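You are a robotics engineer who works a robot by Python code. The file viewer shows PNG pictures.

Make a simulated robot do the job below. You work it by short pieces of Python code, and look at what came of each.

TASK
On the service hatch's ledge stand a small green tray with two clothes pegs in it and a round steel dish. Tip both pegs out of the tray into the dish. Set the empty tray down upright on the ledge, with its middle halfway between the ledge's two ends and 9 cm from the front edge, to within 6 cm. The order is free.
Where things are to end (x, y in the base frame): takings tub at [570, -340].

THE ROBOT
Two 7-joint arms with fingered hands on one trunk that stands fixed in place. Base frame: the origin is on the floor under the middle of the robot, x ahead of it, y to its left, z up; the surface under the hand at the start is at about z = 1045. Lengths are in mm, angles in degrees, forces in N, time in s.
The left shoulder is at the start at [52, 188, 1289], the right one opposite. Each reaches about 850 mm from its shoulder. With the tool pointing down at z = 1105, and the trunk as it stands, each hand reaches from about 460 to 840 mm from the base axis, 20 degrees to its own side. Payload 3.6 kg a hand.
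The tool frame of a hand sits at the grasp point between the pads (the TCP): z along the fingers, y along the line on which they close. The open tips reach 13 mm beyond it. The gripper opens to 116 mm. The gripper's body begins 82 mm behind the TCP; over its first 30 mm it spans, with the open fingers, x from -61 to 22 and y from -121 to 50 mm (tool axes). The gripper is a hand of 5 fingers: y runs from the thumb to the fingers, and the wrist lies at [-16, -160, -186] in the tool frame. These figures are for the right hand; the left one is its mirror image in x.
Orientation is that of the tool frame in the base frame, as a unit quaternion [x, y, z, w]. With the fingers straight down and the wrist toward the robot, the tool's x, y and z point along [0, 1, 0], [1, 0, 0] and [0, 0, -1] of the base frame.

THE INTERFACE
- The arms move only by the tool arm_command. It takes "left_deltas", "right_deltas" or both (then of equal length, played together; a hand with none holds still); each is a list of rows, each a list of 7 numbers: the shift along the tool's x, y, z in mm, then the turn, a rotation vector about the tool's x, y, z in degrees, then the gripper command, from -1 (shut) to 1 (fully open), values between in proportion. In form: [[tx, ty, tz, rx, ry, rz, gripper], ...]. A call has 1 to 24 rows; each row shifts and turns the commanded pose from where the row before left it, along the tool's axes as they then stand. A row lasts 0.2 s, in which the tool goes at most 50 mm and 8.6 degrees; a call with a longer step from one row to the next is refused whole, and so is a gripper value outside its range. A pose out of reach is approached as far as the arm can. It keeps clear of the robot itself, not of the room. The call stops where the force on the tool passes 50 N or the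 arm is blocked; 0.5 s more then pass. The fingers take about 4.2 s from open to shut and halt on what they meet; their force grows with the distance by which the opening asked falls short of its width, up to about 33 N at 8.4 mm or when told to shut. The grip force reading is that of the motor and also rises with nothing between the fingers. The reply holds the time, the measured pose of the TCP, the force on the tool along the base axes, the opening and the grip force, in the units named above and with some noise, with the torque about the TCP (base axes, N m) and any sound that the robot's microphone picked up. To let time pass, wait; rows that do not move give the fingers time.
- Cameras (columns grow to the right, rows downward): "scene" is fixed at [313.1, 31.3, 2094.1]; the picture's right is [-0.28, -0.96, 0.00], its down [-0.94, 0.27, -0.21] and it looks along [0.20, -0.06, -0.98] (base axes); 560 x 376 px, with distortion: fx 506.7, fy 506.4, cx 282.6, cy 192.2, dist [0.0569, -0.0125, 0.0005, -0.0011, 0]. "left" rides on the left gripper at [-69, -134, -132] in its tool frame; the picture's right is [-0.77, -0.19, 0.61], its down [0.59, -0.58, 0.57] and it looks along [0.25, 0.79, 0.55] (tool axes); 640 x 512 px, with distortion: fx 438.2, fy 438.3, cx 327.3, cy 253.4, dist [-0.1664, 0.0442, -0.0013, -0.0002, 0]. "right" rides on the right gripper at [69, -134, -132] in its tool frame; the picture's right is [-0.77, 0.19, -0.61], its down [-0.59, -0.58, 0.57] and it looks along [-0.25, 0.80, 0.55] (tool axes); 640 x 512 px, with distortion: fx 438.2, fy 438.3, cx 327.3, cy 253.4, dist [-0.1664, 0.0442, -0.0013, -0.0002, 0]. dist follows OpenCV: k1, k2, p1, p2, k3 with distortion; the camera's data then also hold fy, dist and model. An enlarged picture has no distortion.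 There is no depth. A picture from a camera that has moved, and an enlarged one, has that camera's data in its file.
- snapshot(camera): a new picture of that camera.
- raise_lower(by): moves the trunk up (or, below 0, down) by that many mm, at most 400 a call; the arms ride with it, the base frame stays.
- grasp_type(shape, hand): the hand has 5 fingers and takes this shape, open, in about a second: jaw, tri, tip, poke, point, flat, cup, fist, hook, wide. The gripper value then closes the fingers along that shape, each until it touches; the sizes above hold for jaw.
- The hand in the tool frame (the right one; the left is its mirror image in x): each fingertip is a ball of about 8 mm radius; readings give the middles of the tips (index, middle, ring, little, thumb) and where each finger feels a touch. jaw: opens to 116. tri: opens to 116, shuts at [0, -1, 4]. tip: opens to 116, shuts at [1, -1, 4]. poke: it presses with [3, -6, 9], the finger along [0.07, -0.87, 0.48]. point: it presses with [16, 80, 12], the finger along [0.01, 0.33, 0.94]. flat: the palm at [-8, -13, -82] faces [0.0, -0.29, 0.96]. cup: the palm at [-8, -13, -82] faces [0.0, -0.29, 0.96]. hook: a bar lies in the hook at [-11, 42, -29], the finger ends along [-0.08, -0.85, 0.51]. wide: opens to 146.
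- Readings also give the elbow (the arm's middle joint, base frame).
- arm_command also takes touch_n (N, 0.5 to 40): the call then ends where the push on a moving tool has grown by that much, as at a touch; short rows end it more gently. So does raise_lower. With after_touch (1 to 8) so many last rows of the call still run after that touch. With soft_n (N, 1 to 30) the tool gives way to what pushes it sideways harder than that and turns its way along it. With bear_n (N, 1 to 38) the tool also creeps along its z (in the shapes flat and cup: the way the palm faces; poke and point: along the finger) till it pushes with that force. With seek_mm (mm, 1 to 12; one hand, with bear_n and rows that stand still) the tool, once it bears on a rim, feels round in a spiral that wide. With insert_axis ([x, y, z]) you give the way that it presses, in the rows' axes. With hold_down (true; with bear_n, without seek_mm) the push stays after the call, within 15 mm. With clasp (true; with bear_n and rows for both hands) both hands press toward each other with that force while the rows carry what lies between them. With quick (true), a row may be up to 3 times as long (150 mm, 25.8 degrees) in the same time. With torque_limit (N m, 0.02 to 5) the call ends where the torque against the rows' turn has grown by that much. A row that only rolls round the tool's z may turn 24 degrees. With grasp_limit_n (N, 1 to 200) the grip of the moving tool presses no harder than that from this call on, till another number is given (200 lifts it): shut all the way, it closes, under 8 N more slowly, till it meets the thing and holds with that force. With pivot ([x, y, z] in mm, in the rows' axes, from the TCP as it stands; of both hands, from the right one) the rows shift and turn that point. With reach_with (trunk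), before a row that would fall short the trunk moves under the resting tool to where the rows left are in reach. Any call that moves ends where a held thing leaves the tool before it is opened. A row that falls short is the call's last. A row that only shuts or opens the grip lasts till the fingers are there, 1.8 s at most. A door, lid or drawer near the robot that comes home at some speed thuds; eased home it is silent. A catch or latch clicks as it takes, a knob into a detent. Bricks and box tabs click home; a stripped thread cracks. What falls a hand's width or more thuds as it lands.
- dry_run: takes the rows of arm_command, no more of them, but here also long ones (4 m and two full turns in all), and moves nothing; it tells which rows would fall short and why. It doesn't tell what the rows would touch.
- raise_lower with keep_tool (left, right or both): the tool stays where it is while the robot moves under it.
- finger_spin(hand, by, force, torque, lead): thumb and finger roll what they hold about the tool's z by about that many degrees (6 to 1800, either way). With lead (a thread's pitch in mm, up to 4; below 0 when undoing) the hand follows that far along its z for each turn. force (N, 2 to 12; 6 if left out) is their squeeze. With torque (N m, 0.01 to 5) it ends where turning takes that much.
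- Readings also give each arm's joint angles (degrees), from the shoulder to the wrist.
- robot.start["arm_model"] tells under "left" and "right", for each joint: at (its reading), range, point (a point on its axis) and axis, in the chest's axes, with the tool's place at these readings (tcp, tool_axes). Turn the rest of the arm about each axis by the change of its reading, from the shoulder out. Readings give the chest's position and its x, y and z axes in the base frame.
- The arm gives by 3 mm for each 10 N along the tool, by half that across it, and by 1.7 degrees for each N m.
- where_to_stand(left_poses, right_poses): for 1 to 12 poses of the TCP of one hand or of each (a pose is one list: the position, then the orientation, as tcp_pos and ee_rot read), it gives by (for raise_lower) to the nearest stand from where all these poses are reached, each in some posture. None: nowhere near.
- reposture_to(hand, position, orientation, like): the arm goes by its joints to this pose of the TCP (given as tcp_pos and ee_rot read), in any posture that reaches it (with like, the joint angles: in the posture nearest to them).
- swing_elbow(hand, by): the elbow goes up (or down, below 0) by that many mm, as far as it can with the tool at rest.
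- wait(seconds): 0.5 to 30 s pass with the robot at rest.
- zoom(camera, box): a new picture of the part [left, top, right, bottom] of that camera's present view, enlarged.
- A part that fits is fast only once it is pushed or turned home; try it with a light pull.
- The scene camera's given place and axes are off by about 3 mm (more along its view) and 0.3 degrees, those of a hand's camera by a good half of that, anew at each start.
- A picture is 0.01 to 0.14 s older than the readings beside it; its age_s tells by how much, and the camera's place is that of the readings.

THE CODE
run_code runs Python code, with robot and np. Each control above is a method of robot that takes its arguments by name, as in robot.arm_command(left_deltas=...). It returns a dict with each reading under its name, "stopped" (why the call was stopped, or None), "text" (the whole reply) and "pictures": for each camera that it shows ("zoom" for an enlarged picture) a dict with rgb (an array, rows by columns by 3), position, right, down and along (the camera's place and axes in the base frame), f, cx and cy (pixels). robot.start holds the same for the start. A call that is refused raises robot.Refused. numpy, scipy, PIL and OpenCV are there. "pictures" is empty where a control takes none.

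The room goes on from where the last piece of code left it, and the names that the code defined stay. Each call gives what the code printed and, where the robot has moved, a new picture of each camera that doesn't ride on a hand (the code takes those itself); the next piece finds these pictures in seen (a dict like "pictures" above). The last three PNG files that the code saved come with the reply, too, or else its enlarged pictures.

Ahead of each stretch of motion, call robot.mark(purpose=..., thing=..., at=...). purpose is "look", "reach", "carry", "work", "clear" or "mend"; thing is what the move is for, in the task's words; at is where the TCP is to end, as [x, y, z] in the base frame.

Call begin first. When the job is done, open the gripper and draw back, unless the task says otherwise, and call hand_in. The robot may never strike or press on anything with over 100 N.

Request:
begin()

```text
The code runs in /workdir/runs/start0.
time_s: 0.0
left_tcp_pos: [478.1, 145.2, 1286.0]
left_ee_rot: [0.707, 0.707, 0.0, 0.0]
left_force: [-0.5, 1.3, -0.6]
left_wrist_torque: [-0.03, -0.01, 0.0]
left_opening: 115.9
left_grasp_force: 0.1
left_shape: jaw
left_fingertips: [[-8.9, 66.1, 4.9], [10.6, 66.0, 4.6], [27.5, 65.9, -0.1], [43.9, 65.8, -19.4], [0.6, -67.0, 4.3]]
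left_joint angles: [72.3, 56.2, -19.3, 126.4, 61.8, -115.1, 61.3]
left_elbow: [295.8, 381.6, 1285.9]
right_tcp_pos: [499.3, -286.3, 1346.1]
right_ee_rot: [0.708, 0.707, 0.0, 0.0]
right_force: [-0.1, -0.3, 0.1]
right_wrist_torque: [-0.02, 0.03, 0.02]
right_opening: 115.7
right_grasp_force: 0.1
right_shape: jaw
right_fingertips: [[9.3, 66.0, 4.8], [-10.2, 66.0, 5.3], [-27.8, 65.7, 0.1], [-43.8, 65.9, -20.7], [0.1, -66.6, 4.1]]
right_joint angles: [69.0, 82.8, -17.0, 109.5, 78.4, -94.6, 39.6]
right_elbow: [193.9, -465.5, 1342.5]
trunk travel left (down, up): [-469.0, 293.0]
chest position: [12.9, 0.6, 1277.1]
chest axes: [[0.9991, 0.0, -0.0421], [0.0, 1.0, -0.0002], [0.0421, 0.0002, 0.9991]]
at 0 s; pictures: scene
```

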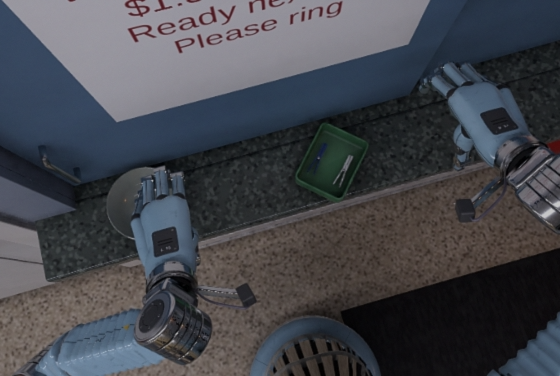

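```python
from PIL import Image
import cv2, json
print(robot.start.keys())
print(robot.start['arm_model'])
P={}
for c in ['scene','left','right']:
    r=robot.snapshot(camera=c)
    p=r['pictures'][c]; P[c]=p
    print({k:v for k,v in p.items() if k!='rgb'})
    im=Image.fromarray(p['rgb']); 
    im=im.resize((im.width*2,im.height*2),Image.LANCZOS); im.save(f'{c}.png')
```

```text
dict_keys(['stopped', 'text', 'time_s', 'left_tcp_pos', 'left_ee_rot', 'left_force', 'left_wrist_torque', 'left_opening', 'left_grasp_force', 'left_shape', 'left_fingertips', 'left_joint angles', 'left_elbow', 'right_tcp_pos', 'right_ee_rot', 'right_force', 'right_wrist_torque', 'right_opening', 'right_grasp_force', 'right_shape', 'right_fingertips', 'right_joint angles', 'right_elbow', 'trunk travel left (down, up)', 'chest position', 'chest axes', 'pictures', 'arm_model'])
{'left': {'at': [72.31, 56.16, -19.28, 126.42, 61.82, -115.12, 61.32], 'range': [[-66.0, 170.0], [-23.0, 147.0], [-147.0, 147.0], [2.0, 144.0], [-164.0, 164.0], [-115.0, 115.0], [-172.0, 172.0]], 'point': [[19.6, 124.3, 0.1], [38.8, 188.2, 13.5], [108.1, 251.0, 9.8], [284.0, 383.1, 22.3], [305.2, 317.0, 89.7], [295.4, 161.4, 208.2], [337.8, 161.5, 173.1]], 'axis': [[0.0001, -0.9553, -0.2957], [0.3035, -0.2818, 0.9102], [-0.7407, -0.6707, 0.0394], [0.4655, -0.5546, -0.6897], [0.05, 0.7945, -0.6051], [-0.5591, -0.4798, -0.6762], [-0.7706, -0.0003, 0.6373]], 'slides': [False, False, False, False, False, False, False], 'tcp': [463.2, 145.3, 28.7], 'tool_axes': [[-0.0002, 1.0, 0.0002], [0.9991, 0.0002, 0.042], [0.042, 0.0002, -0.9991]]}, 'right': {'at': [69.03, 82.78, -16.99, 109.5, 78.38, -94.57, 39.64], 'range': [[-66.0, 170.0], [-23.0, 147.0], [-147.0, 147.0], [2.0, 144.0], [-164.0, 164.0], [-115.0, 115.0], [-172.0, 172.0]],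 'point': [[19.6, -124.9, 0.1], [38.4, -189.1, 12.4], [74.5, -274.6, 24.3], [176.0, -463.9, 73.4], [231.8, -427.0, 143.2], [315.6, -302.5, 269.0], [358.0, -302.5, 234.0]], 'axis': [[-0.0001, -0.9554, 0.2953], [-0.3576, -0.2757, -0.8922], [0.3859, -0.9137, 0.1277], [-0.7088, -0.2051, 0.6749], [0.4278, 0.6358, 0.6425], [0.4066, -0.7702, 0.4914], [0.7706, 0.0002, -0.6373]], 'slides': [False, False, False, False, False, False, False], 'tcp': [483.4, -286.3, 89.6], 'tool_axes': [[0.0, 1.0, 0.0003], [0.9991, 0.0, 0.0421], [0.0421, 0.0003, -0.9991]]}}
{'position': array([ 313.1,   31.3, 2094.1]), 'right': array([-0.2765, -0.961 ,  0.    ]), 'down': array([-0.9396,  0.2704, -0.21  ]), 'along': array([ 0.2018, -0.0581, -0.9777]), 'f': 506.7, 'cx': 282.6, 'cy': 192.2, 'fy': 506.4, 'dist': array([ 0.0569, -0.0125,  0.0005, -0.0011,  0.    ]), 'model': 'radial', 'age_s': 0.044}
{'position': array([ 342.9,   78.1, 1419.8]), 'right': array([-0.1884, -0.7697, -0.61  ]), 'down': array([-0.5772,  0.5893, -0.5654]), 'along': array([ 0.7946,  0.2456, -0.5552]), 'f': 438.2, 'cx': 327.3, 'cy': 253.4, 'fy': 438.3, 'dist': array([-0.1664,  0.0442, -0.0013, -0.0002,  0.    ]), 'model': 'radial', 'age_s': 0.043}
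{'position': array([ 365. , -217.4, 1477.4]), 'right': array([ 0.1866, -0.7698,  0.6105]), 'down': array([-0.5776, -0.5886, -0.5656]), 'along': array([ 0.7947, -0.2471, -0.5545]), 'f': 438.2, 'cx': 327.3, 'cy': 253.4, 'fy': 438.3, 'dist': array([-0.1664,  0.0442, -0.0013, -0.0002,  0.    ]), 'model': 'radial', 'age_s': 0.034}
at 0 s; pictures: scene.png, left.png, right.png
```

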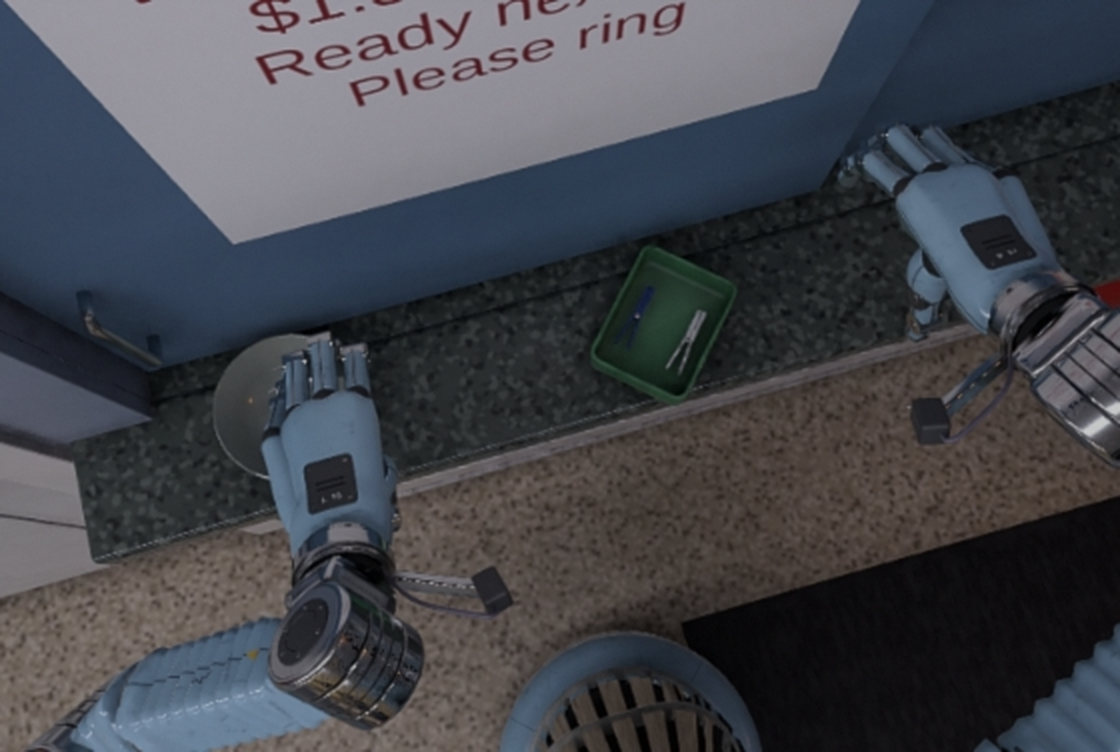

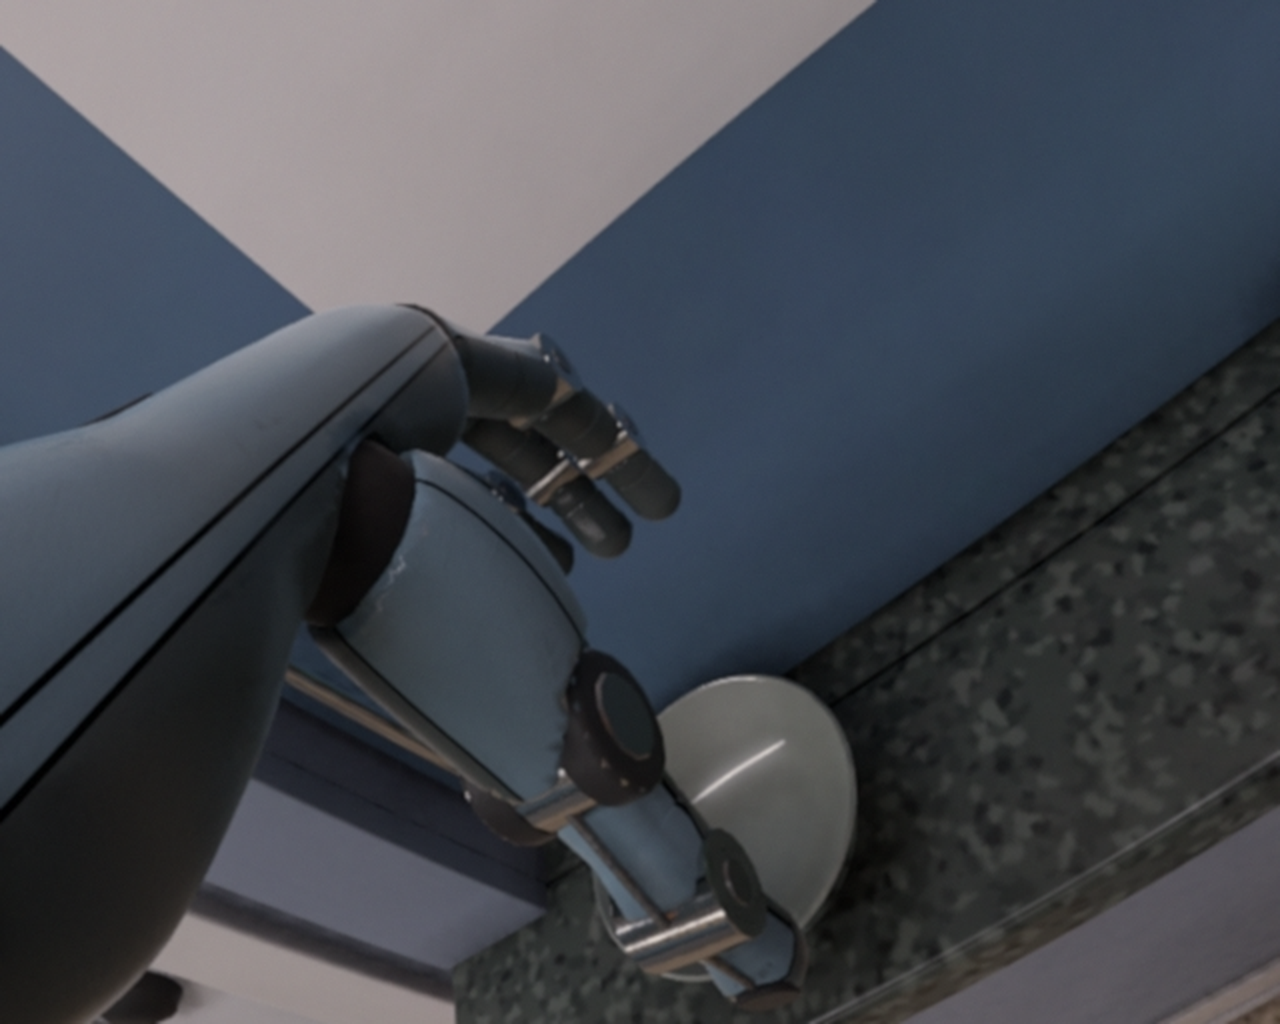

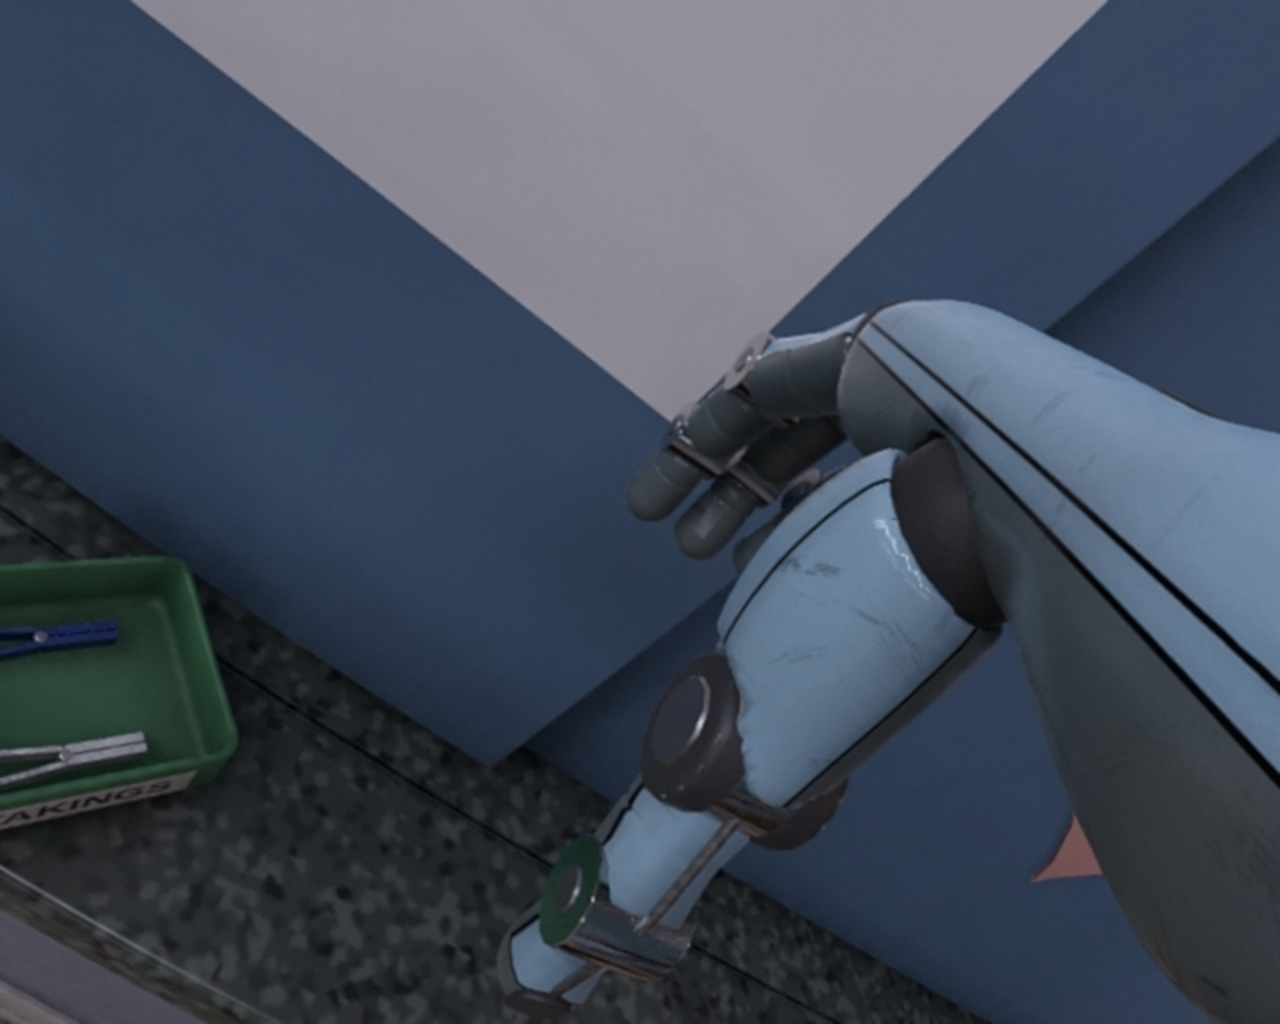

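```python
def zoom(c,box,name):
    r=robot.zoom(camera=c,box=box); p=r['pictures']['zoom']
    Image.fromarray(p['rgb']).save(name+'.png'); print(name,p['rgb'].shape,{k:v for k,v in p.items() if k!='rgb'})
    return p
Z1=zoom('scene',[285,115,380,210],'z1')
Z2=zoom('scene',[90,150,200,260],'z2')
Z3=zoom('right',[0,260,170,430],'z3')
def ray(p,u,v):
    if 'dist' in p and p.get('dist') is not None:
        K=np.array([[p['f'],0,p['cx']],[0,p.get('fy',p['f']),p['cy']],[0,0,1]])
        x,y=cv2.undistortPoints(np.array([[[u,v]]],float),K,np.array(p['dist'],float))[0,0]
    else:
        x=(u-p['cx'])/p['f']; y=(v-p['cy'])/p.get('fy',p['f'])
    d=np.array(p['along'])+x*np.array(p['right'])+y*np.array(p['down'])
    return np.array(p['position'],float),d/np.linalg.norm(d)
def onz(p,u,v,z):
    o,d=ray(p,u,v); return o+d*(z-o[2])/d[2]
def tri(*obs):
    A=np.zeros((3,3));b=np.zeros(3);R=[]
    for p,u,v in obs:
        o,d=ray(p,u,v);M=np.eye(3)-np.outer(d,d);A+=M;b+=M@o;R.append((o,M))
    x=np.linalg.solve(A,b); return x,[round(float(np.linalg.norm(M@(x-o))),1) for o,M in R]
def proj(p,X):
    X=np.atleast_2d(np.array(X,float))-p['position']
    c=np.stack([X@p['right'],X@p['down'],X@p['along']],1)
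    x=c[:,0]/c[:,2];y=c[:,1]/c[:,2]
    if p.get('dist') is not None:
        k1,k2,p1,p2,k3=p['dist'];r2=x*x+y*y;s=1+k1*r2+k2*r2*r2+k3*r2**3
        x,y=x*s+2*p1*x*y+p2*(r2+2*x*x),y*s+p1*(r2+2*y*y)+2*p2*x*y
    return np.stack([x*p['f']+p['cx'],y*p.get('fy',p['f'])+p['cy']],1)
np.set_printoptions(precision=1,suppress=True)
S=P['scene']
for n,(u,v) in dict(fl=(95,560),front=(398,479),front2=(650,401),front3=(960,323),bl=(74,445),sh_l=(160,368),sh_r=(820,190),wall=(1119,78),line=(1119,140),line2=(400,338)).items():
    print(n,onz(S,u/2,v/2,1045))
print('shutter corner',tri((S,820/2,190/2),(P['right'],492/2,767/2)))
print('sign corner L',tri((S,234/2,244/2),(P['left'],420/2,385/2)))
```

```text
z1 (375, 560, 3) {'position': array([ 313.1,   31.3, 2094.1]), 'right': array([-0.2765, -0.961 ,  0.    ]), 'down': array([-0.9396,  0.2704, -0.21  ]), 'along': array([ 0.2018, -0.0581, -0.9777]), 'f': 2004.1, 'cx': 82.7, 'cy': 305.0, 'age_s': 0.044}
z2 (375, 560, 3) {'position': array([ 313.1,   31.3, 2094.1]), 'right': array([-0.2765, -0.961 ,  0.    ]), 'down': array([-0.9396,  0.2704, -0.21  ]), 'along': array([ 0.2018, -0.0581, -0.9777]), 'f': 1732.7, 'cx': 747.1, 'cy': 144.1, 'age_s': 0.044}
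z3 (512, 640, 3) {'position': array([ 365. , -217.4, 1477.4]), 'right': array([ 0.1866, -0.7698,  0.6105]), 'down': array([-0.5776, -0.5886, -0.5656]), 'along': array([ 0.7947, -0.2471, -0.5545]), 'f': 1158.2, 'cx': 1013.3, 'cy': -18.1, 'age_s': 0.034}
fl [ 486.7  473.9 1045. ]
front [ 481.2  163.  1045. ]
front2 [ 487.7 -112.1 1045. ]
front3 [ 477.7 -453.7 1045. ]
bl [ 608.3  473.3 1045. ]
sh_l [ 664.6  373.7 1045. ]
sh_r [ 662.3 -360.7 1045. ]
wall [ 694.4 -719.1 1045. ]
line [ 625.5 -691.4 1045. ]
line2 [ 627.1  124.3 1045. ]
shutter corner (array([ 660.2, -358.5, 1051.8]), [0.3, 0.3])
sign corner L (array([ 659.9,  207.3, 1313.8]), [2.0, 2.0])
at 0 s; pictures: z1.png, z2.png, z3.png
```

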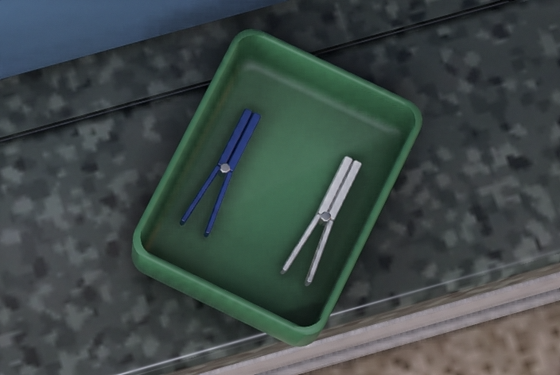

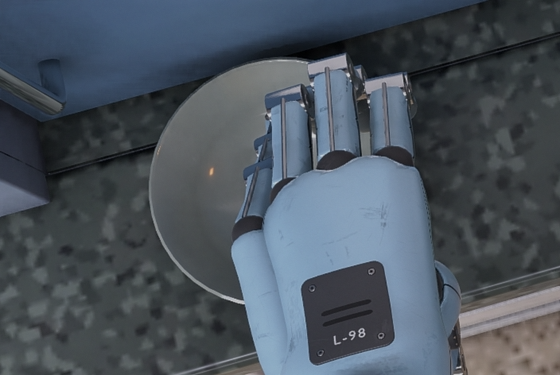

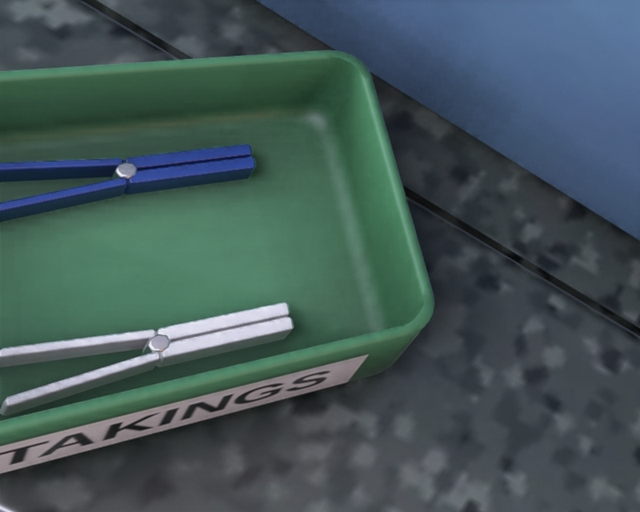

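```python
print('blue',tri((Z1,225,168),(Z3,126,171)))
print('white',tri((Z1,326,216),(Z3,160,343)))
print('cA',tri((Z1,247,33),(Z3,350,59)))
print('cB',tri((Z1,417,112),(Z3,424,314)))
Z4=zoom('left',[270,320,450,500],'z4')
Z5=zoom('scene',[440,80,560,200],'z5')
Image.fromarray(Z1['rgb']).crop((110,10,450,365)).resize((1020,1065),Image.LANCZOS).save('z1b.png')
```

```text
blue (array([ 578. , -124.3, 1053.9]), [1.3, 1.3])
white (array([ 537.8, -168.9, 1052.7]), [1.2, 1.2])
cA (array([ 639.5, -153.1, 1080.8]), [1.2, 1.2])
cB (array([ 573.8, -227.5, 1077.3]), [1.0, 1.0])
z4 (512, 640, 3) {'position': array([ 342.9,   78.1, 1419.8]), 'right': array([-0.2, -0.8, -0.6]), 'down': array([-0.6,  0.6, -0.6]), 'along': array([ 0.8,  0.2, -0.6]), 'f': 1133.6, 'cx': 228.1, 'cy': -173.4, 'age_s': 0.043}
z5 (375, 560, 3) {'position': array([ 313.1,   31.3, 2094.1]), 'right': array([-0.3, -1. ,  0. ]), 'down': array([-0.9,  0.3, -0.2]), 'along': array([ 0.2, -0.1, -1. ]), 'f': 1595.7, 'cx': -341.0, 'cy': 351.0, 'age_s': 0.044}
at 0 s; pictures: z4.png, z5.png, z1b.png
```

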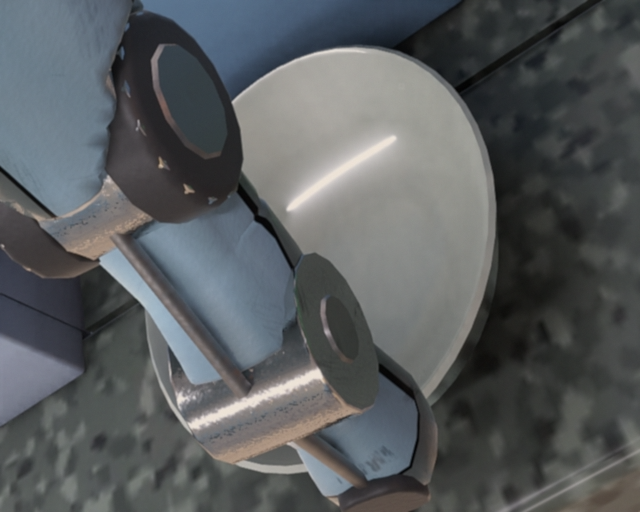

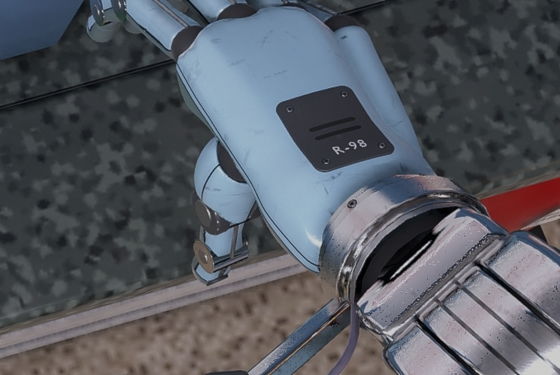

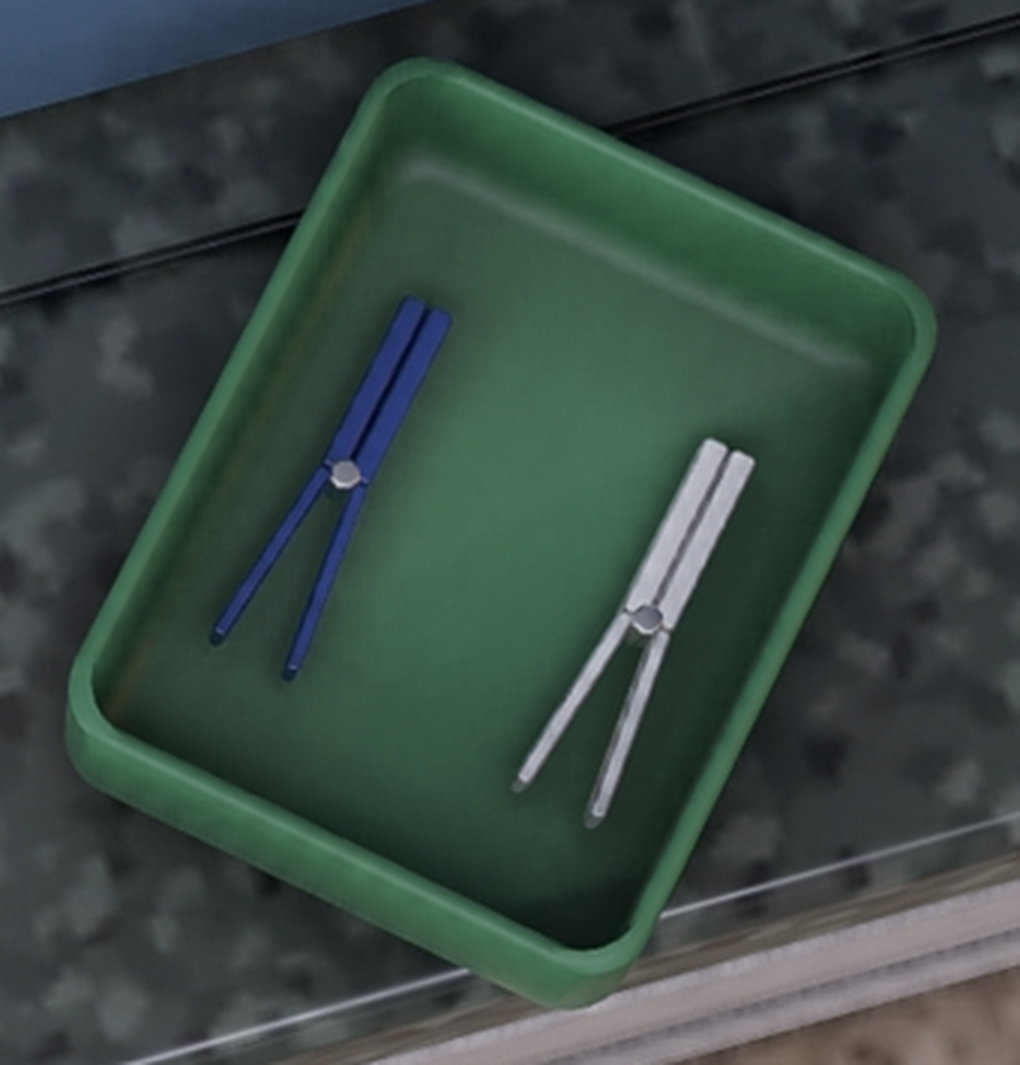

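```python
from scipy.optimize import least_squares
def z1b(u,v): return (u/3+110-0.33,v/3+10-0.33)
# outer rim edges
E={'L':[(367,90),(73,672)],'F':[(462,64),(915,281)],'R':[(932,350),(643,935)],'N':[(100,735),(570,972)]}
for zr in (1079,):
    L={}
    for k,v in E.items():
        a,b=[onz(Z1,*z1b(*q),zr) for q in v]; L[k]=(a,b); d=b-a; print(k,a,b,np.degrees(np.arctan2(d[1],d[0])))
    def inter(l1,l2):
        a,b=l1;c,d=l2
        t=np.linalg.solve(np.array([(b-a)[:2],-(d-c)[:2]]).T,(c-a)[:2]); return a+(b-a)*t[0]
    C=[inter(L[a],L[b]) for a,b in ['LF','FR','RN','NL']]
    print(C,np.mean(C,0),[np.linalg.norm(C[i]-C[(i+1)%4]) for i in range(4)])
# dish
d2=[(300,58),(260,59),(220,72),(185,101),(160,140),(149,185),(152,220),(170,257),(200,286),(240,304)]
d4=[(235,97),(280,66),(320,50),(360,45),(410,57),(455,89),(482,140),(496,210),(491,275),(470,340),(435,392),(290,474),(245,467),(165,385),(147,330)]
def res(q):
    o=[]
    for p,pts in((Z2,d2),(Z4,d4)):
        for u,v in pts:
            X=onz(p,u,v,q[2]); o.append(np.hypot(X[0]-q[0],X[1]-q[1])-q[3])
    return o
s=least_squares(res,[570,240,1090,70]); print(s.x,np.array(s.fun))
print('front edge left cam',onz(P['left'],830/2,1010/2,1045),onz(P['left'],1270/2,757/2,1045))
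print('front edge right cam',onz(P['right'],2/2,868/2,1045),onz(P['right'],240/2,1008/2,1045))
print('groove', onz(P['left'],840/2,698/2,1045),onz(P['right'],250/2,677/2,1045),onz(Z1,20,137,1045))
print('front z1',onz(Z1,450,281,1045),onz(Z1,170,360,1045))
print('shutter base',onz(P['left'],790/2,673/2,1045),onz(P['right'],492/2,767/2,1045),onz(Z1,5,78,1045))
print('red',onz(Z5,490,200,1045),onz(Z5,555,180,1045))
print('handle',[tri((S,u/2,v/2),(P['left'],a/2,b/2)) for u,v,a,b in [(156,362,470,790)]])
```

```text
L [ 639.7 -145.6 1079. ] [ 551.8  -65.3 1079. ] 137.58857631688025
F [ 639.7 -163.2 1079. ] [ 579.  -228.2 1079. ] -133.05933234366572
R [ 566.1 -227.1 1079. ] [ 479.8 -146.6 1079. ] 136.96450639198198
N [ 539.7  -66.6 1079. ] [ 477.1 -132.5 1079. ] -133.53950911225746
[array([ 648.6, -153.7, 1079. ]), array([ 573.5, -234. , 1079. ]), array([ 471.3, -138.6, 1079. ]), array([ 546.,  -60., 1079.])] [ 559.8 -146.6 1079. ] [np.float64(109.96621505287192), np.float64(139.8140140727131), np.float64(108.45737062642985), np.float64(138.91394930334485)]
[ 574.8  242.5 1095.2   75.2] [-0.7 -0.4  0.5 -0.3 -0.3  0.3  0.9  0.4 -0.   0.   1.   0.4  0.3  0.2
 -0.4  0.  -0.9 -0.5  0.3  1.   0.4  0.1 -0.2 -1.8 -0.3]
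front edge left cam [ 488.   238.8 1045. ] [ 487.2   26.6 1045. ]
front edge right cam [ 483.9 -176.4 1045. ] [ 481.9 -293.8 1045. ]
groove [ 631.9  175.4 1045. ] [ 628.5 -215.4 1045. ] [ 629.1  -24.1 1045. ]
front z1 [ 487.8 -224.2 1045. ] [ 488.   -67.4 1045. ]
shutter base [ 666.2  195.8 1045. ] [ 665.  -361.1 1045. ] [ 663.9  -25.3 1045. ]
red [ 473.8 -608.5 1045. ] [ 474.8 -657.  1045. ]
handle [(array([ 634.2,  346.5, 1146.4]), [4.7, 4.7])]
at 0 s; pictures: none, as the robot has not moved
```

```python
from scipy.spatial.transform import Rotation as Rot, Slerp
def onx(p,u,v,x):
    o,d=ray(p,u,v); return o+d*(x-o[0])/d[0]
Z6=zoom('scene',[0,130,110,240],'z6')
print('handle posts',onx(S,155/2,342/2,661),onx(S,84/2,297/2,661))
print('frame',onz(S,152/2,418/2,1045))
def Rx(a):return Rot.from_euler('x',a,degrees=True)
def Ry(a):return Rot.from_euler('y',a,degrees=True)
def Rz(a):return Rot.from_euler('z',a,degrees=True)
R0=Rot.from_matrix(np.array([[0,1,0],[1,0,0],[0,0,-1]]).T)
def rows_from(p0,r0,poses,grips):
    rows=[];p=np.array(p0,float);r=r0
    if np.isscalar(grips): grips=[grips]*len(poses)
    for (q,s),g in zip(poses,grips):
        rows.append([*map(float,r.inv().apply(np.array(q)-p)),*map(float,(r.inv()*s).as_rotvec(degrees=True)),float(g)]);p=np.array(q,float);r=s
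    return rows
A=20
Gp=np.array([-68,-20,23.]); Gr=Rx(-A)*R0     # tool in the tray frame (origin: middle of its bottom)
def tool_of(tp,tr): return (tp+tr.apply(Gp),tr*Gr)
def tray_at(pt_local,pt_world,yaw,pitch,roll):
    tr=Rz(yaw)*Ry(pitch)*Rx(roll); return np.array(pt_world,float)-tr.apply(pt_local),tr
LIP=np.array([10,-55,35.])
st=robot.start
pL=np.array(st['left_tcp_pos']);rL=Rot.from_quat(st['left_ee_rot'])
for yaw in (0,-15,-30):
    T=[tray_at([0,0,0],[560,-146.6,1105],-43,0,0),tray_at([0,0,0],[560,-146.6,1045],-43,0,0),tray_at([0,0,0],[550,-120,1105],-40,0,0),
       tray_at([0,0,0],[545,200,1130],yaw,0,0)]
    for roll,pit in((45,8),(90,15),(110,15),(125,15),(140,15),(90,15),(45,8)):
        T.append(tray_at(LIP,[570,260,1125],yaw,pit,roll))
    T+= [tray_at([0,0,0],[545,100,1130],-15,0,0),tray_at([0,0,0],[565,-340,1070],-10,0,0),tray_at([0,0,0],[568,-340,1045],-10,0,0)]
    rows=rows_from(pL,rL,[tool_of(*t) for t in T],-1)
    try:
        r=robot.dry_run(left_deltas=rows); print(yaw,r['text'])
    except robot.Refused as e: print(yaw,'refused',e)
```

```text
z6 (375, 560, 3) {'position': array([ 313.1,   31.3, 2094.1]), 'right': array([-0.3, -1. ,  0. ]), 'down': array([-0.9,  0.3, -0.2]), 'along': array([ 0.2, -0.1, -1. ]), 'f': 1741.7, 'cx': 983.2, 'cy': 212.2, 'age_s': 0.044}
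handle posts [ 661.   343.7 1135.4] [ 661.   343.3 1282.5]
frame [ 614.2  392.1 1045. ]
0 every row is in reach
left fingertips at the last pose, as now bent (base frame): [[560.0, -369.0, 1066.0], [563.0, -351.0, 1060.0], [566.0, -333.0, 1058.0], [570.0, -312.0, 1072.0], [430.0, -337.0, 1064.0]]
-15 every row is in reach
left fingertips at the last pose, as now bent (base frame): [[560.0, -369.0, 1066.0], [563.0, -352.0, 1060.0], [566.0, -333.0, 1058.0], [570.0, -312.0, 1072.0], [430.0, -337.0, 1064.0]]
-30 every row is in reach
left fingertips at the last pose, as now bent (base frame): [[560.0, -369.0, 1066.0], [563.0, -351.0, 1060.0], [566.0, -333.0, 1058.0], [570.0, -312.0, 1072.0], [430.0, -337.0, 1064.0]]
at 0 s; pictures: scene, z6.png
```

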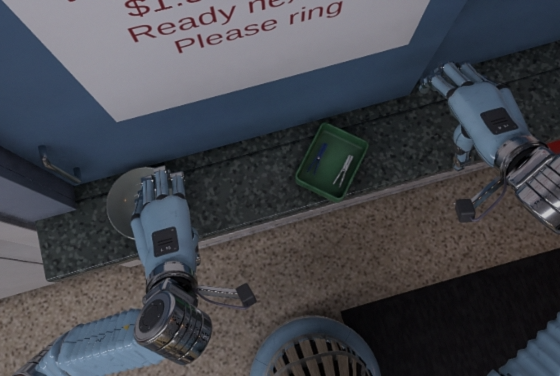

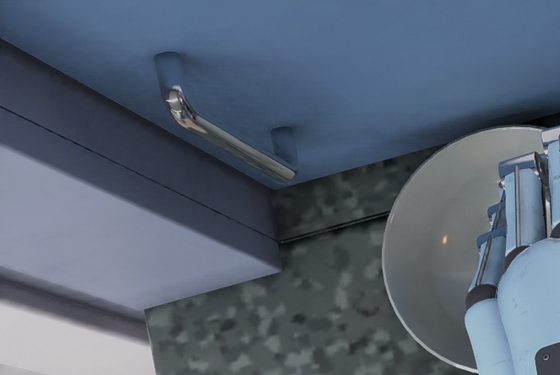

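```python
from scipy.interpolate import CubicSpline, PchipInterpolator
last=robot.start
def show(r,h='left'):
    print('stopped',r['stopped'],'t',r['time_s'])
    for k in r:
        if k.startswith(h) or 'sound' in k or 'chest p' in k: print(' ',k,r[k])
def ease(t): return t*t*(3-2*t)
cmd=(pL.copy(),rL)
def go(poses,grips,**kw):
    global cmd,last
    rows=rows_from(*cmd,poses,grips)
    a=np.array(rows); print('rows',len(rows),'max step',np.linalg.norm(a[:,:3],axis=1).max().round(1),np.linalg.norm(a[:,3:6],axis=1).max().round(1))
    last=robot.arm_command(left_deltas=rows,**kw)
    if last['stopped'] is None: cmd=(np.array(poses[-1][0],float),poses[-1][1])
    else: cmd=meas()
    m=meas(); print('err',m[0]-cmd[0],(m[1]*cmd[1].inv()).as_rotvec(degrees=True))
    return last
def meas(): return np.array(last['left_tcp_pos'],float),Rot.from_quat(last['left_ee_rot'])
def bez(Ps,t):
    Ps=[np.array(p,float) for p in Ps]
    while len(Ps)>1: Ps=[a+(b-a)*t for a,b in zip(Ps[:-1],Ps[1:])]
    return Ps[0]
def snap(c,name=None,k=2):
    p=robot.snapshot(camera=c)['pictures'][c]
    im=Image.fromarray(p['rgb']); im.resize((im.width*k,im.height*k),Image.LANCZOS).save((name or c)+'.png'); return p
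gp,gr=tool_of(np.array([559.8,-146.6,1045]),Rz(-43.1))
pre=gp+[0,0,48]
print(gp,pre)
n=15; sl=Slerp([0,1],Rot.concatenate([rL,gr]))
poses=[(bez([pL,[490,-90,1240],pre],ease(i/n)),sl(ease(i/n))) for i in range(1,n+1)]
robot.mark(purpose='reach',thing='green tray',at=[float(v) for v in gp])
r=go(poses,-0.55); print(r['text'])
H1=snap('left')
```

```text
[ 496.5 -114.7 1068. ] [ 496.5 -114.7 1116. ]
rows 15 max step 34.3 4.7
err [-0.6  1.  -1.6] [ 0.1  0.3 -0. ]
time_s: 3.5
left_tcp_pos: [495.9, -113.7, 1114.4]
left_ee_rot: [0.903, 0.392, -0.161, 0.067]
left_force: [-0.7, -0.2, -0.2]
left_wrist_torque: [-0.02, -0.02, -0.03]
left_opening: 27.3
left_grasp_force: 0.0
left_shape: jaw
left_fingertips: [[-7.5, 20.0, 5.1], [9.5, 20.9, 4.4], [27.0, 22.0, 0.3], [44.4, 24.1, -17.4], [0.0, -22.3, 3.0]]
left_joint angles: [62.6, 35.4, -44.1, 106.6, 63.0, -63.0, 38.7]
left_elbow: [325.3, 301.3, 1182.2]
right_tcp_pos: [499.8, -286.4, 1345.8]
right_ee_rot: [0.708, 0.707, 0.0, 0.0]
right_force: [-0.8, -0.3, 0.5]
right_wrist_torque: [-0.03, 0.03, 0.0]
right_opening: 115.7
right_grasp_force: 0.2
right_shape: jaw
right_fingertips: [[9.3, 66.0, 4.8], [-10.2, 66.0, 5.3], [-27.8, 65.7, 0.1], [-43.8, 65.9, -20.7], [0.1, -66.6, 4.1]]
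right_joint angles: [69.1, 82.7, -17.1, 109.4, 78.3, -94.6, 39.7]
right_elbow: [193.6, -461.7, 1341.0]
left joints allow a turn about the tool's z of: [80.0, -120.0]
trunk travel left (down, up): [-469.0, 293.0]
chest position: [13.0, 0.3, 1276.9]
chest axes: [[0.9991, 0.0, -0.0423], [0.0, 1.0, 0.0], [0.0423, 0.0, 0.9991]]
at 4 s; pictures: scene, left.png
```

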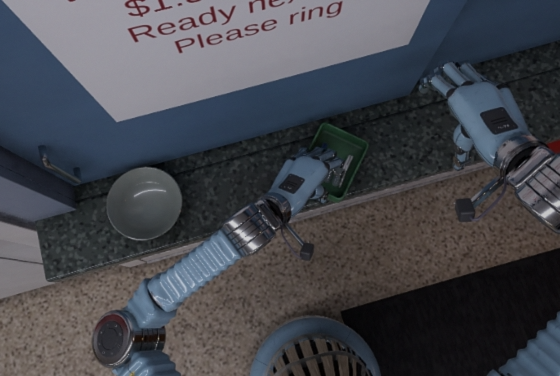

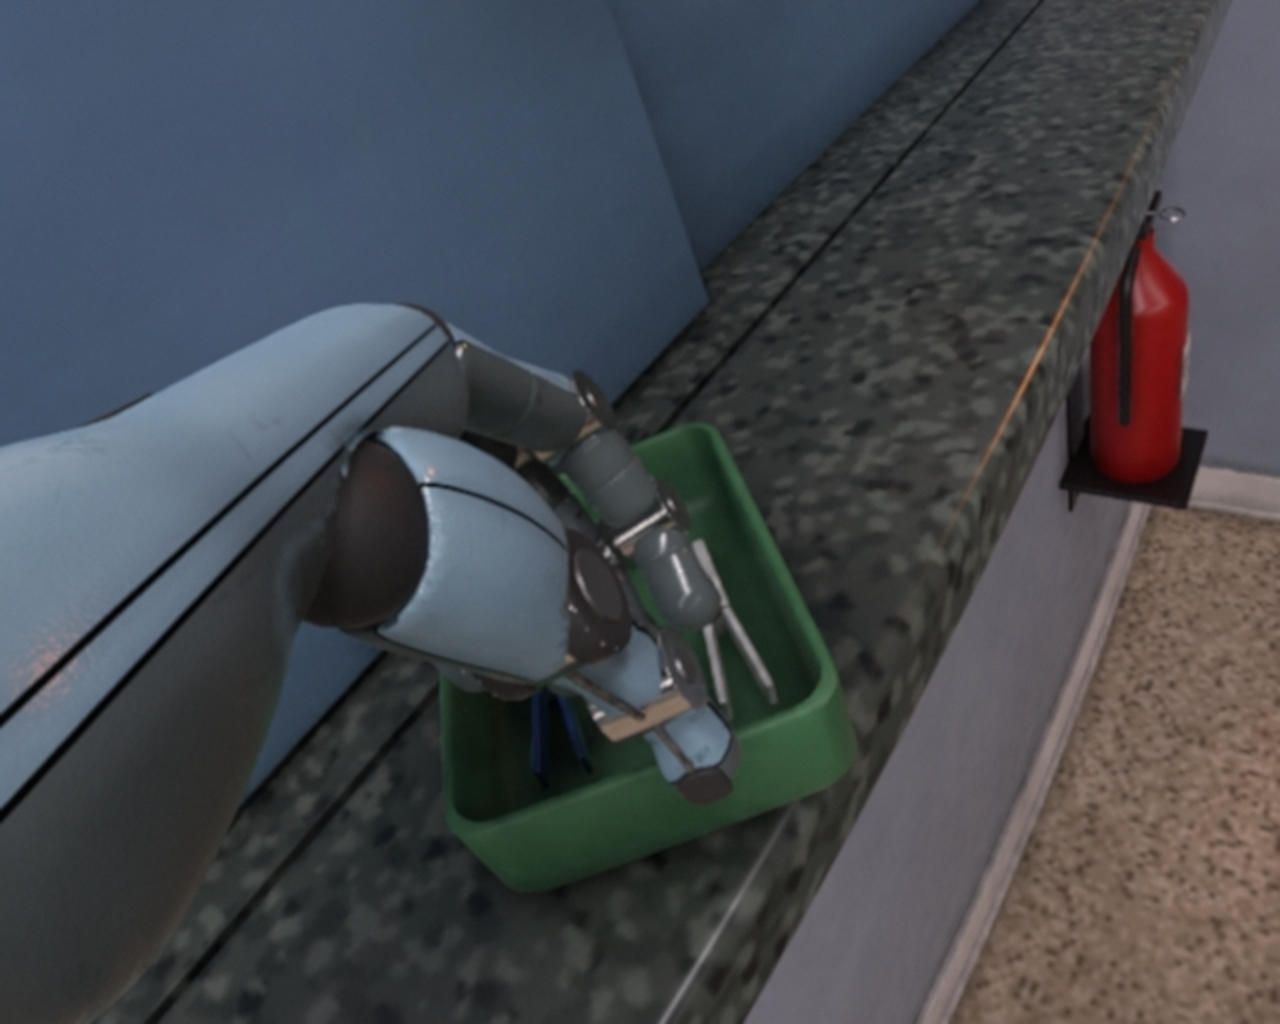

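```python
def rrect(hx,hy,r,z,n=6):
    o=[]
    for sx,sy,a0 in((1,1,0),(-1,1,90),(-1,-1,180),(1,-1,270)):
        for a in np.radians(np.linspace(a0,a0+90,n)):
            o.append([sx*(hx-r)+r*np.cos(a),sy*(hy-r)+r*np.sin(a),z])
    o=np.array(o+[o[0]]); 
    return np.concatenate([np.linspace(o[i],o[i+1],8,endpoint=False) for i in range(len(o)-1)])
def overlay(p,curves,name,k=2,crop=None):
    im=cv2.resize(p['rgb'],None,fx=k,fy=k,interpolation=cv2.INTER_CUBIC); im=(255*(im/255.)**0.75).astype(np.uint8)
    for X,col in curves:
        q=(proj(p,X)+0.5)*k-0.5
        if len(q)==1: cv2.circle(im,tuple(np.round(q[0]).astype(int)),3,col,-1)
        else: cv2.polylines(im,[np.round(q*16).astype(np.int32)],True,col,1,cv2.LINE_AA,4)
    if crop: im=im[crop[1]*k:crop[3]*k,crop[0]*k:crop[2]*k]
    Image.fromarray(im).save(name+'.png')
def traycurves(tp,tr,h=35): return [(tp+tr.apply(rrect(70,55,9,h)),(255,255,0)),(tp+tr.apply(rrect(70,55,9,0)),(255,0,0))]
overlay(H1,traycurves(np.array([559.8,-146.6,1045]),Rz(-43.1)),'ov',4,[200,200,450,460])
ZD=zoom('scene',[95,155,195,255],'zd')
print('shutter corner',tri((S,820/2,190/2),(P['right'],492/2,767/2),(H1,708/2,302/2)))
```

```text
zd (375, 560, 3) {'position': array([ 313.1,   31.3, 2094.1]), 'right': array([-0.3, -1. ,  0. ]), 'down': array([-0.9,  0.3, -0.2]), 'along': array([ 0.2, -0.1, -1. ]), 'f': 1906.2, 'cx': 794.0, 'cy': 139.7, 'age_s': 0.024}
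shutter corner (array([ 658.7, -357.4, 1055. ]), [0.6, 0.7, 0.3])
at 4 s; pictures: ov.png, zd.png
```

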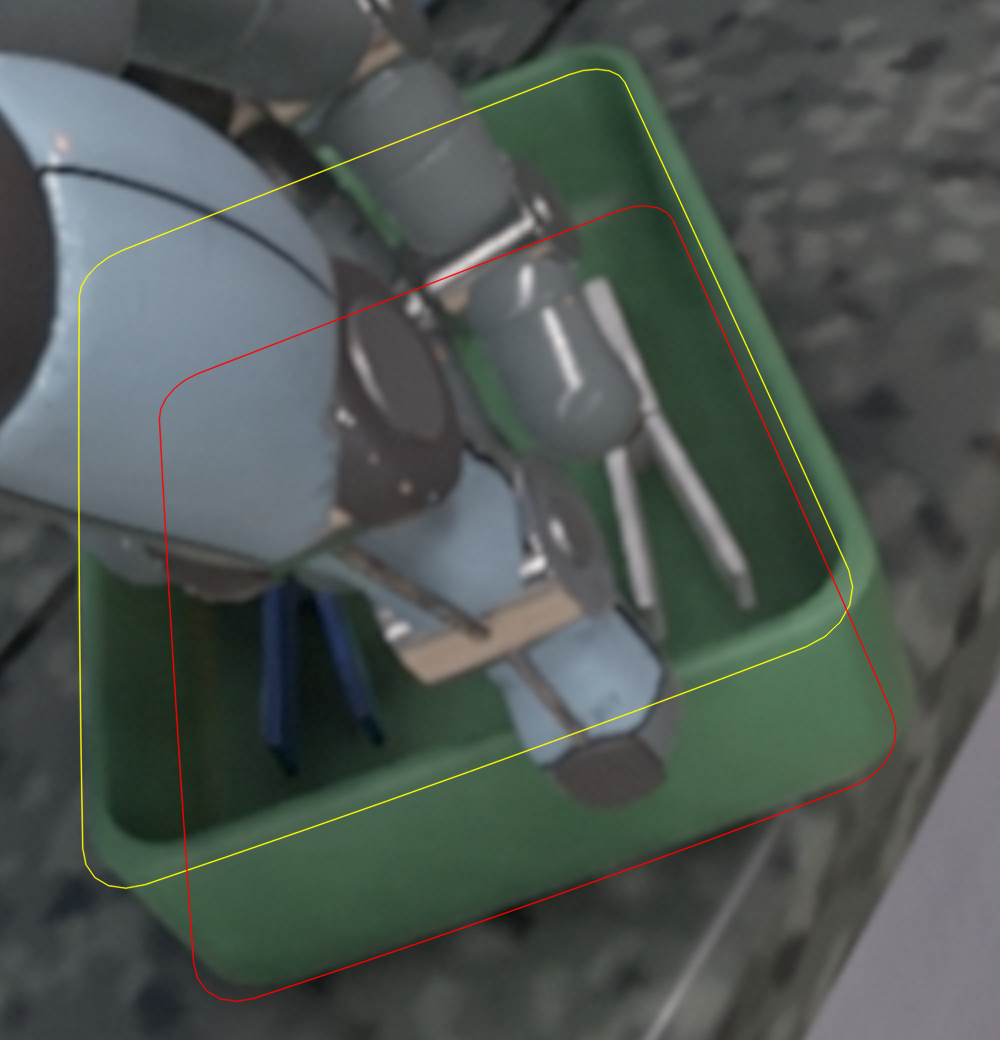

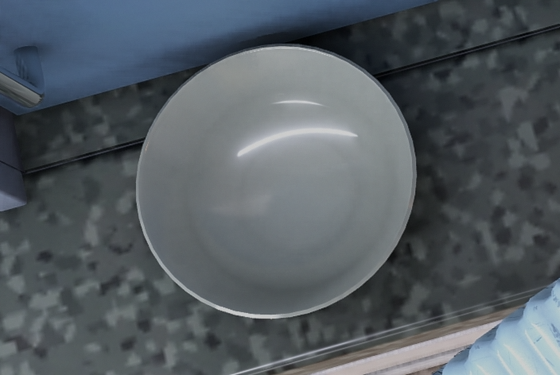

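```python
def ovp(x,y): return (200+x/4-.375,200+y/4-.375)
def edge(side,hx,hy,z):
    return {'L':([-hx,hy,z],[hx,hy,z]),'R':([-hx,-hy,z],[hx,-hy,z]),'F':([hx,-hy,z],[hx,hy,z]),'N':([-hx,-hy,z],[-hx,hy,z])}[side]
obs=[(H1,'R',1,ovp(667,90)),(H1,'R',1,ovp(760,285)),(H1,'R',1,ovp(865,515)),(H1,'F',1,ovp(500,81)),(H1,'F',1,ovp(570,52)),(H1,'L',1,ovp(78,600)),(H1,'L',1,ovp(82,800)),
 (H1,'N',0,ovp(300,972)),(H1,'N',0,ovp(600,866)),(H1,'N',0,ovp(850,775)),(H1,'N',1,ovp(300,818)),(H1,'N',1,ovp(750,655))]
for k in 'LFR':
    for q in E[k]: obs.append((Z1,k,1,z1b(*q)))
obs+=[(Z1,'N',0,z1b(110,797)),(Z1,'N',0,z1b(530,997)),(Z3,'L',1,(10,71)),(Z3,'L',1,(300,53)),(Z3,'F',1,(374,85)),(Z3,'F',1,(430,280))]
def ldist(p,uv,a,b):
    o,d=ray(p,*uv); n=np.cross(d,b-a); return (a-o)@n/np.linalg.norm(n)
def res(q):
    tr=Rz(q[3]);o=[]
    for p,s,top,uv in obs:
        a,b=[q[:3]+tr.apply(v) for v in edge(s,q[4],q[5],q[6]*top)]
        o.append(ldist(p,uv,a,b)*(1 if p is H1 else .5))
    return o
s=least_squares(res,[560,-146,1045,-43,70,55,35]); print(s.x,s.fun); TQ=s.x
dd=[(280,44),(350,62),(400,115),(417,180),(398,245),(340,301),(268,319),(200,301),(150,245),(136,185),(155,120),(205,66)]
def res(q):
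    return [np.hypot(*(onz(p,u,v,q[2])[:2]-q[:2]))-q[3] for p,pts in((ZD,dd),(Z4,d4)) for u,v in pts]
s=least_squares(res,[570,240,1090,70]); print(s.x,s.fun); DISH=s.x
print('white tail',tri((H1,*ovp(741,575)),(Z1,*z1b(597,814))),'blue tail',tri((H1,*ovp(368,720)),(Z1,*z1b(291,668))))
overlay(H1,[(TQ[:3]+Rz(TQ[3]).apply(rrect(TQ[4],TQ[5],9,z)),(255,255,0)) for z in (0,TQ[6])],'ov',4,[200,200,450,460])
```

```text
[ 555.1 -147.2 1052.1  -43.    69.5   55.6   34.1] [-1.4 -0.9 -0.1 -0.2 -0.5 -0.  -0.2  0.1 -0.1  0.1  0.1  0.2  1.3  0.7
 -0.3 -0.2  2.4  2.4 -0.  -0.7 -1.  -0.8  0.8  0.5]
[ 574.9  242.8 1095.1   75. ] [-0.4 -1.4 -2.1 -0.5 -0.1 -0.  -0.1  0.2 -0.4  0.3 -0.   0.5  1.2  0.6
  0.6  0.5  0.   0.4 -0.5 -0.   0.7  1.4  0.7  0.3 -0.1 -1.8 -0.2]
white tail (array([ 505.2, -150.4, 1057.4]), [1.8, 1.8]) blue tail (array([ 547.1, -106.5, 1054.4]), [1.4, 1.4])
at 4 s; pictures: ov.png
```

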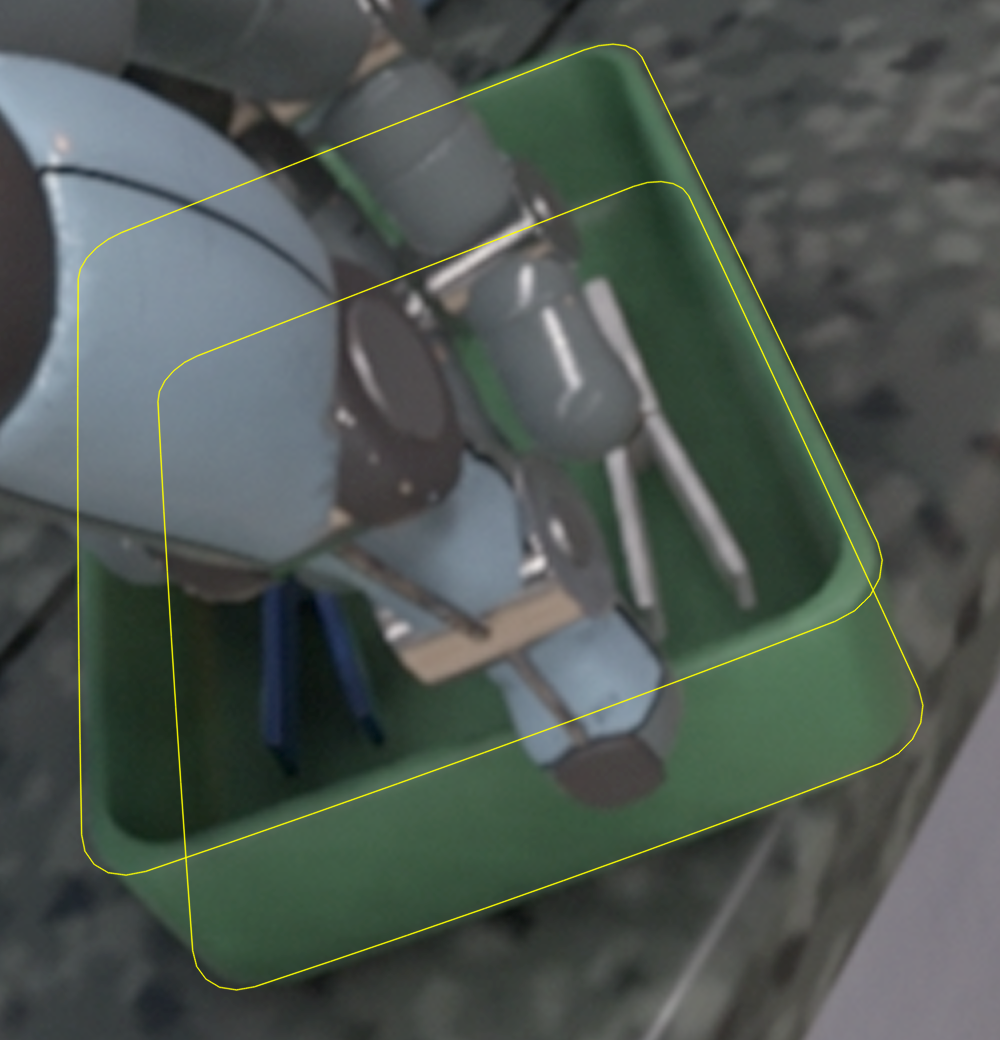

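```python
TP0=np.array([557,-147.,1045]); TR0=Rz(-43.0)
Gp=np.array([-68,-19,25.])
gp,gr=tool_of(TP0,TR0); print(gp)
p0=cmd[0].copy()
poses=[(np.array([*(p0[:2]+(gp[:2]-p0[:2])*min(1,i/3)),p0[2]+(gp[2]+1-p0[2])*i/8]),gr) for i in range(1,9)]
robot.mark(purpose='reach',thing='green tray',at=[float(v) for v in gp])
r=go(poses,-0.55,touch_n=5); show(r)
H2=snap('left','before')
if r['stopped'] is None:
    r=go([cmd],-1); show(r)
    H3=snap('left')
```

```text
[ 494.3 -114.5 1070. ]
rows 8 max step 5.7 0.1
err [-0.4  1.1 -0.7] [ 0.4  0.1 -0. ]
stopped None t 5.7
  left_tcp_pos [493.9, -113.4, 1070.3]
  left_ee_rot [0.903, 0.393, -0.159, 0.066]
  left_force [0.6, 1.4, -0.5]
  left_wrist_torque [0.04, -0.02, 0.01]
  left_opening 27.3
  left_grasp_force 0.0
  left_shape jaw
  left_fingertips [[-7.5, 20.0, 5.1], [9.5, 20.9, 4.4], [27.0, 22.0, 0.3], [44.4, 24.1, -17.4], [0.0, -22.3, 3.0]]
  left_joint angles [57.9, 34.6, -46.5, 106.2, 59.0, -59.3, 37.2]
  left_elbow [312.2, 300.0, 1154.8]
  left joints allow a turn about the tool's z of [70.0, -120.0]
  chest position [13.0, 0.5, 1276.9]
rows 1 max step 0.0 0.0
err [-0.4  0.7  2.2] [-0.  -0.2 -0.2]
stopped None t 7.6
  left_tcp_pos [493.9, -113.8, 1073.2]
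  left_ee_rot [0.904, 0.391, -0.158, 0.07]
  left_force [-0.3, 0.9, 2.7]
  left_mean force [0.22, 0.19, 0.53]
  left_wrist_torque [-0.22, -0.28, -0.01]
  left_opening 10.4
  left_grasp_force 33.5
  left_shape jaw
  left_fingertips [[-8.1, 4.8, 4.2], [10.1, 5.0, 3.7], [27.1, 3.7, 0.2], [44.7, 4.3, -16.4], [0.3, -10.4, 1.6]]
  left_touch [[-8.3, -0.2, 4.8], [9.2, -1.6, 4.0], [26.6, -1.3, -0.2], [61.8, 25.2, -38.0], [-0.7, -5.9, -15.0]]
  left_joint angles [57.7, 34.7, -46.4, 106.4, 58.7, -59.0, 37.3]
  left_elbow [312.8, 303.7, 1157.0]
  left joints allow a turn about the tool's z of [70.0, -120.0]
  chest position [12.6, 0.6, 1276.9]
at 8 s; pictures: scene, before.png, left.png
```

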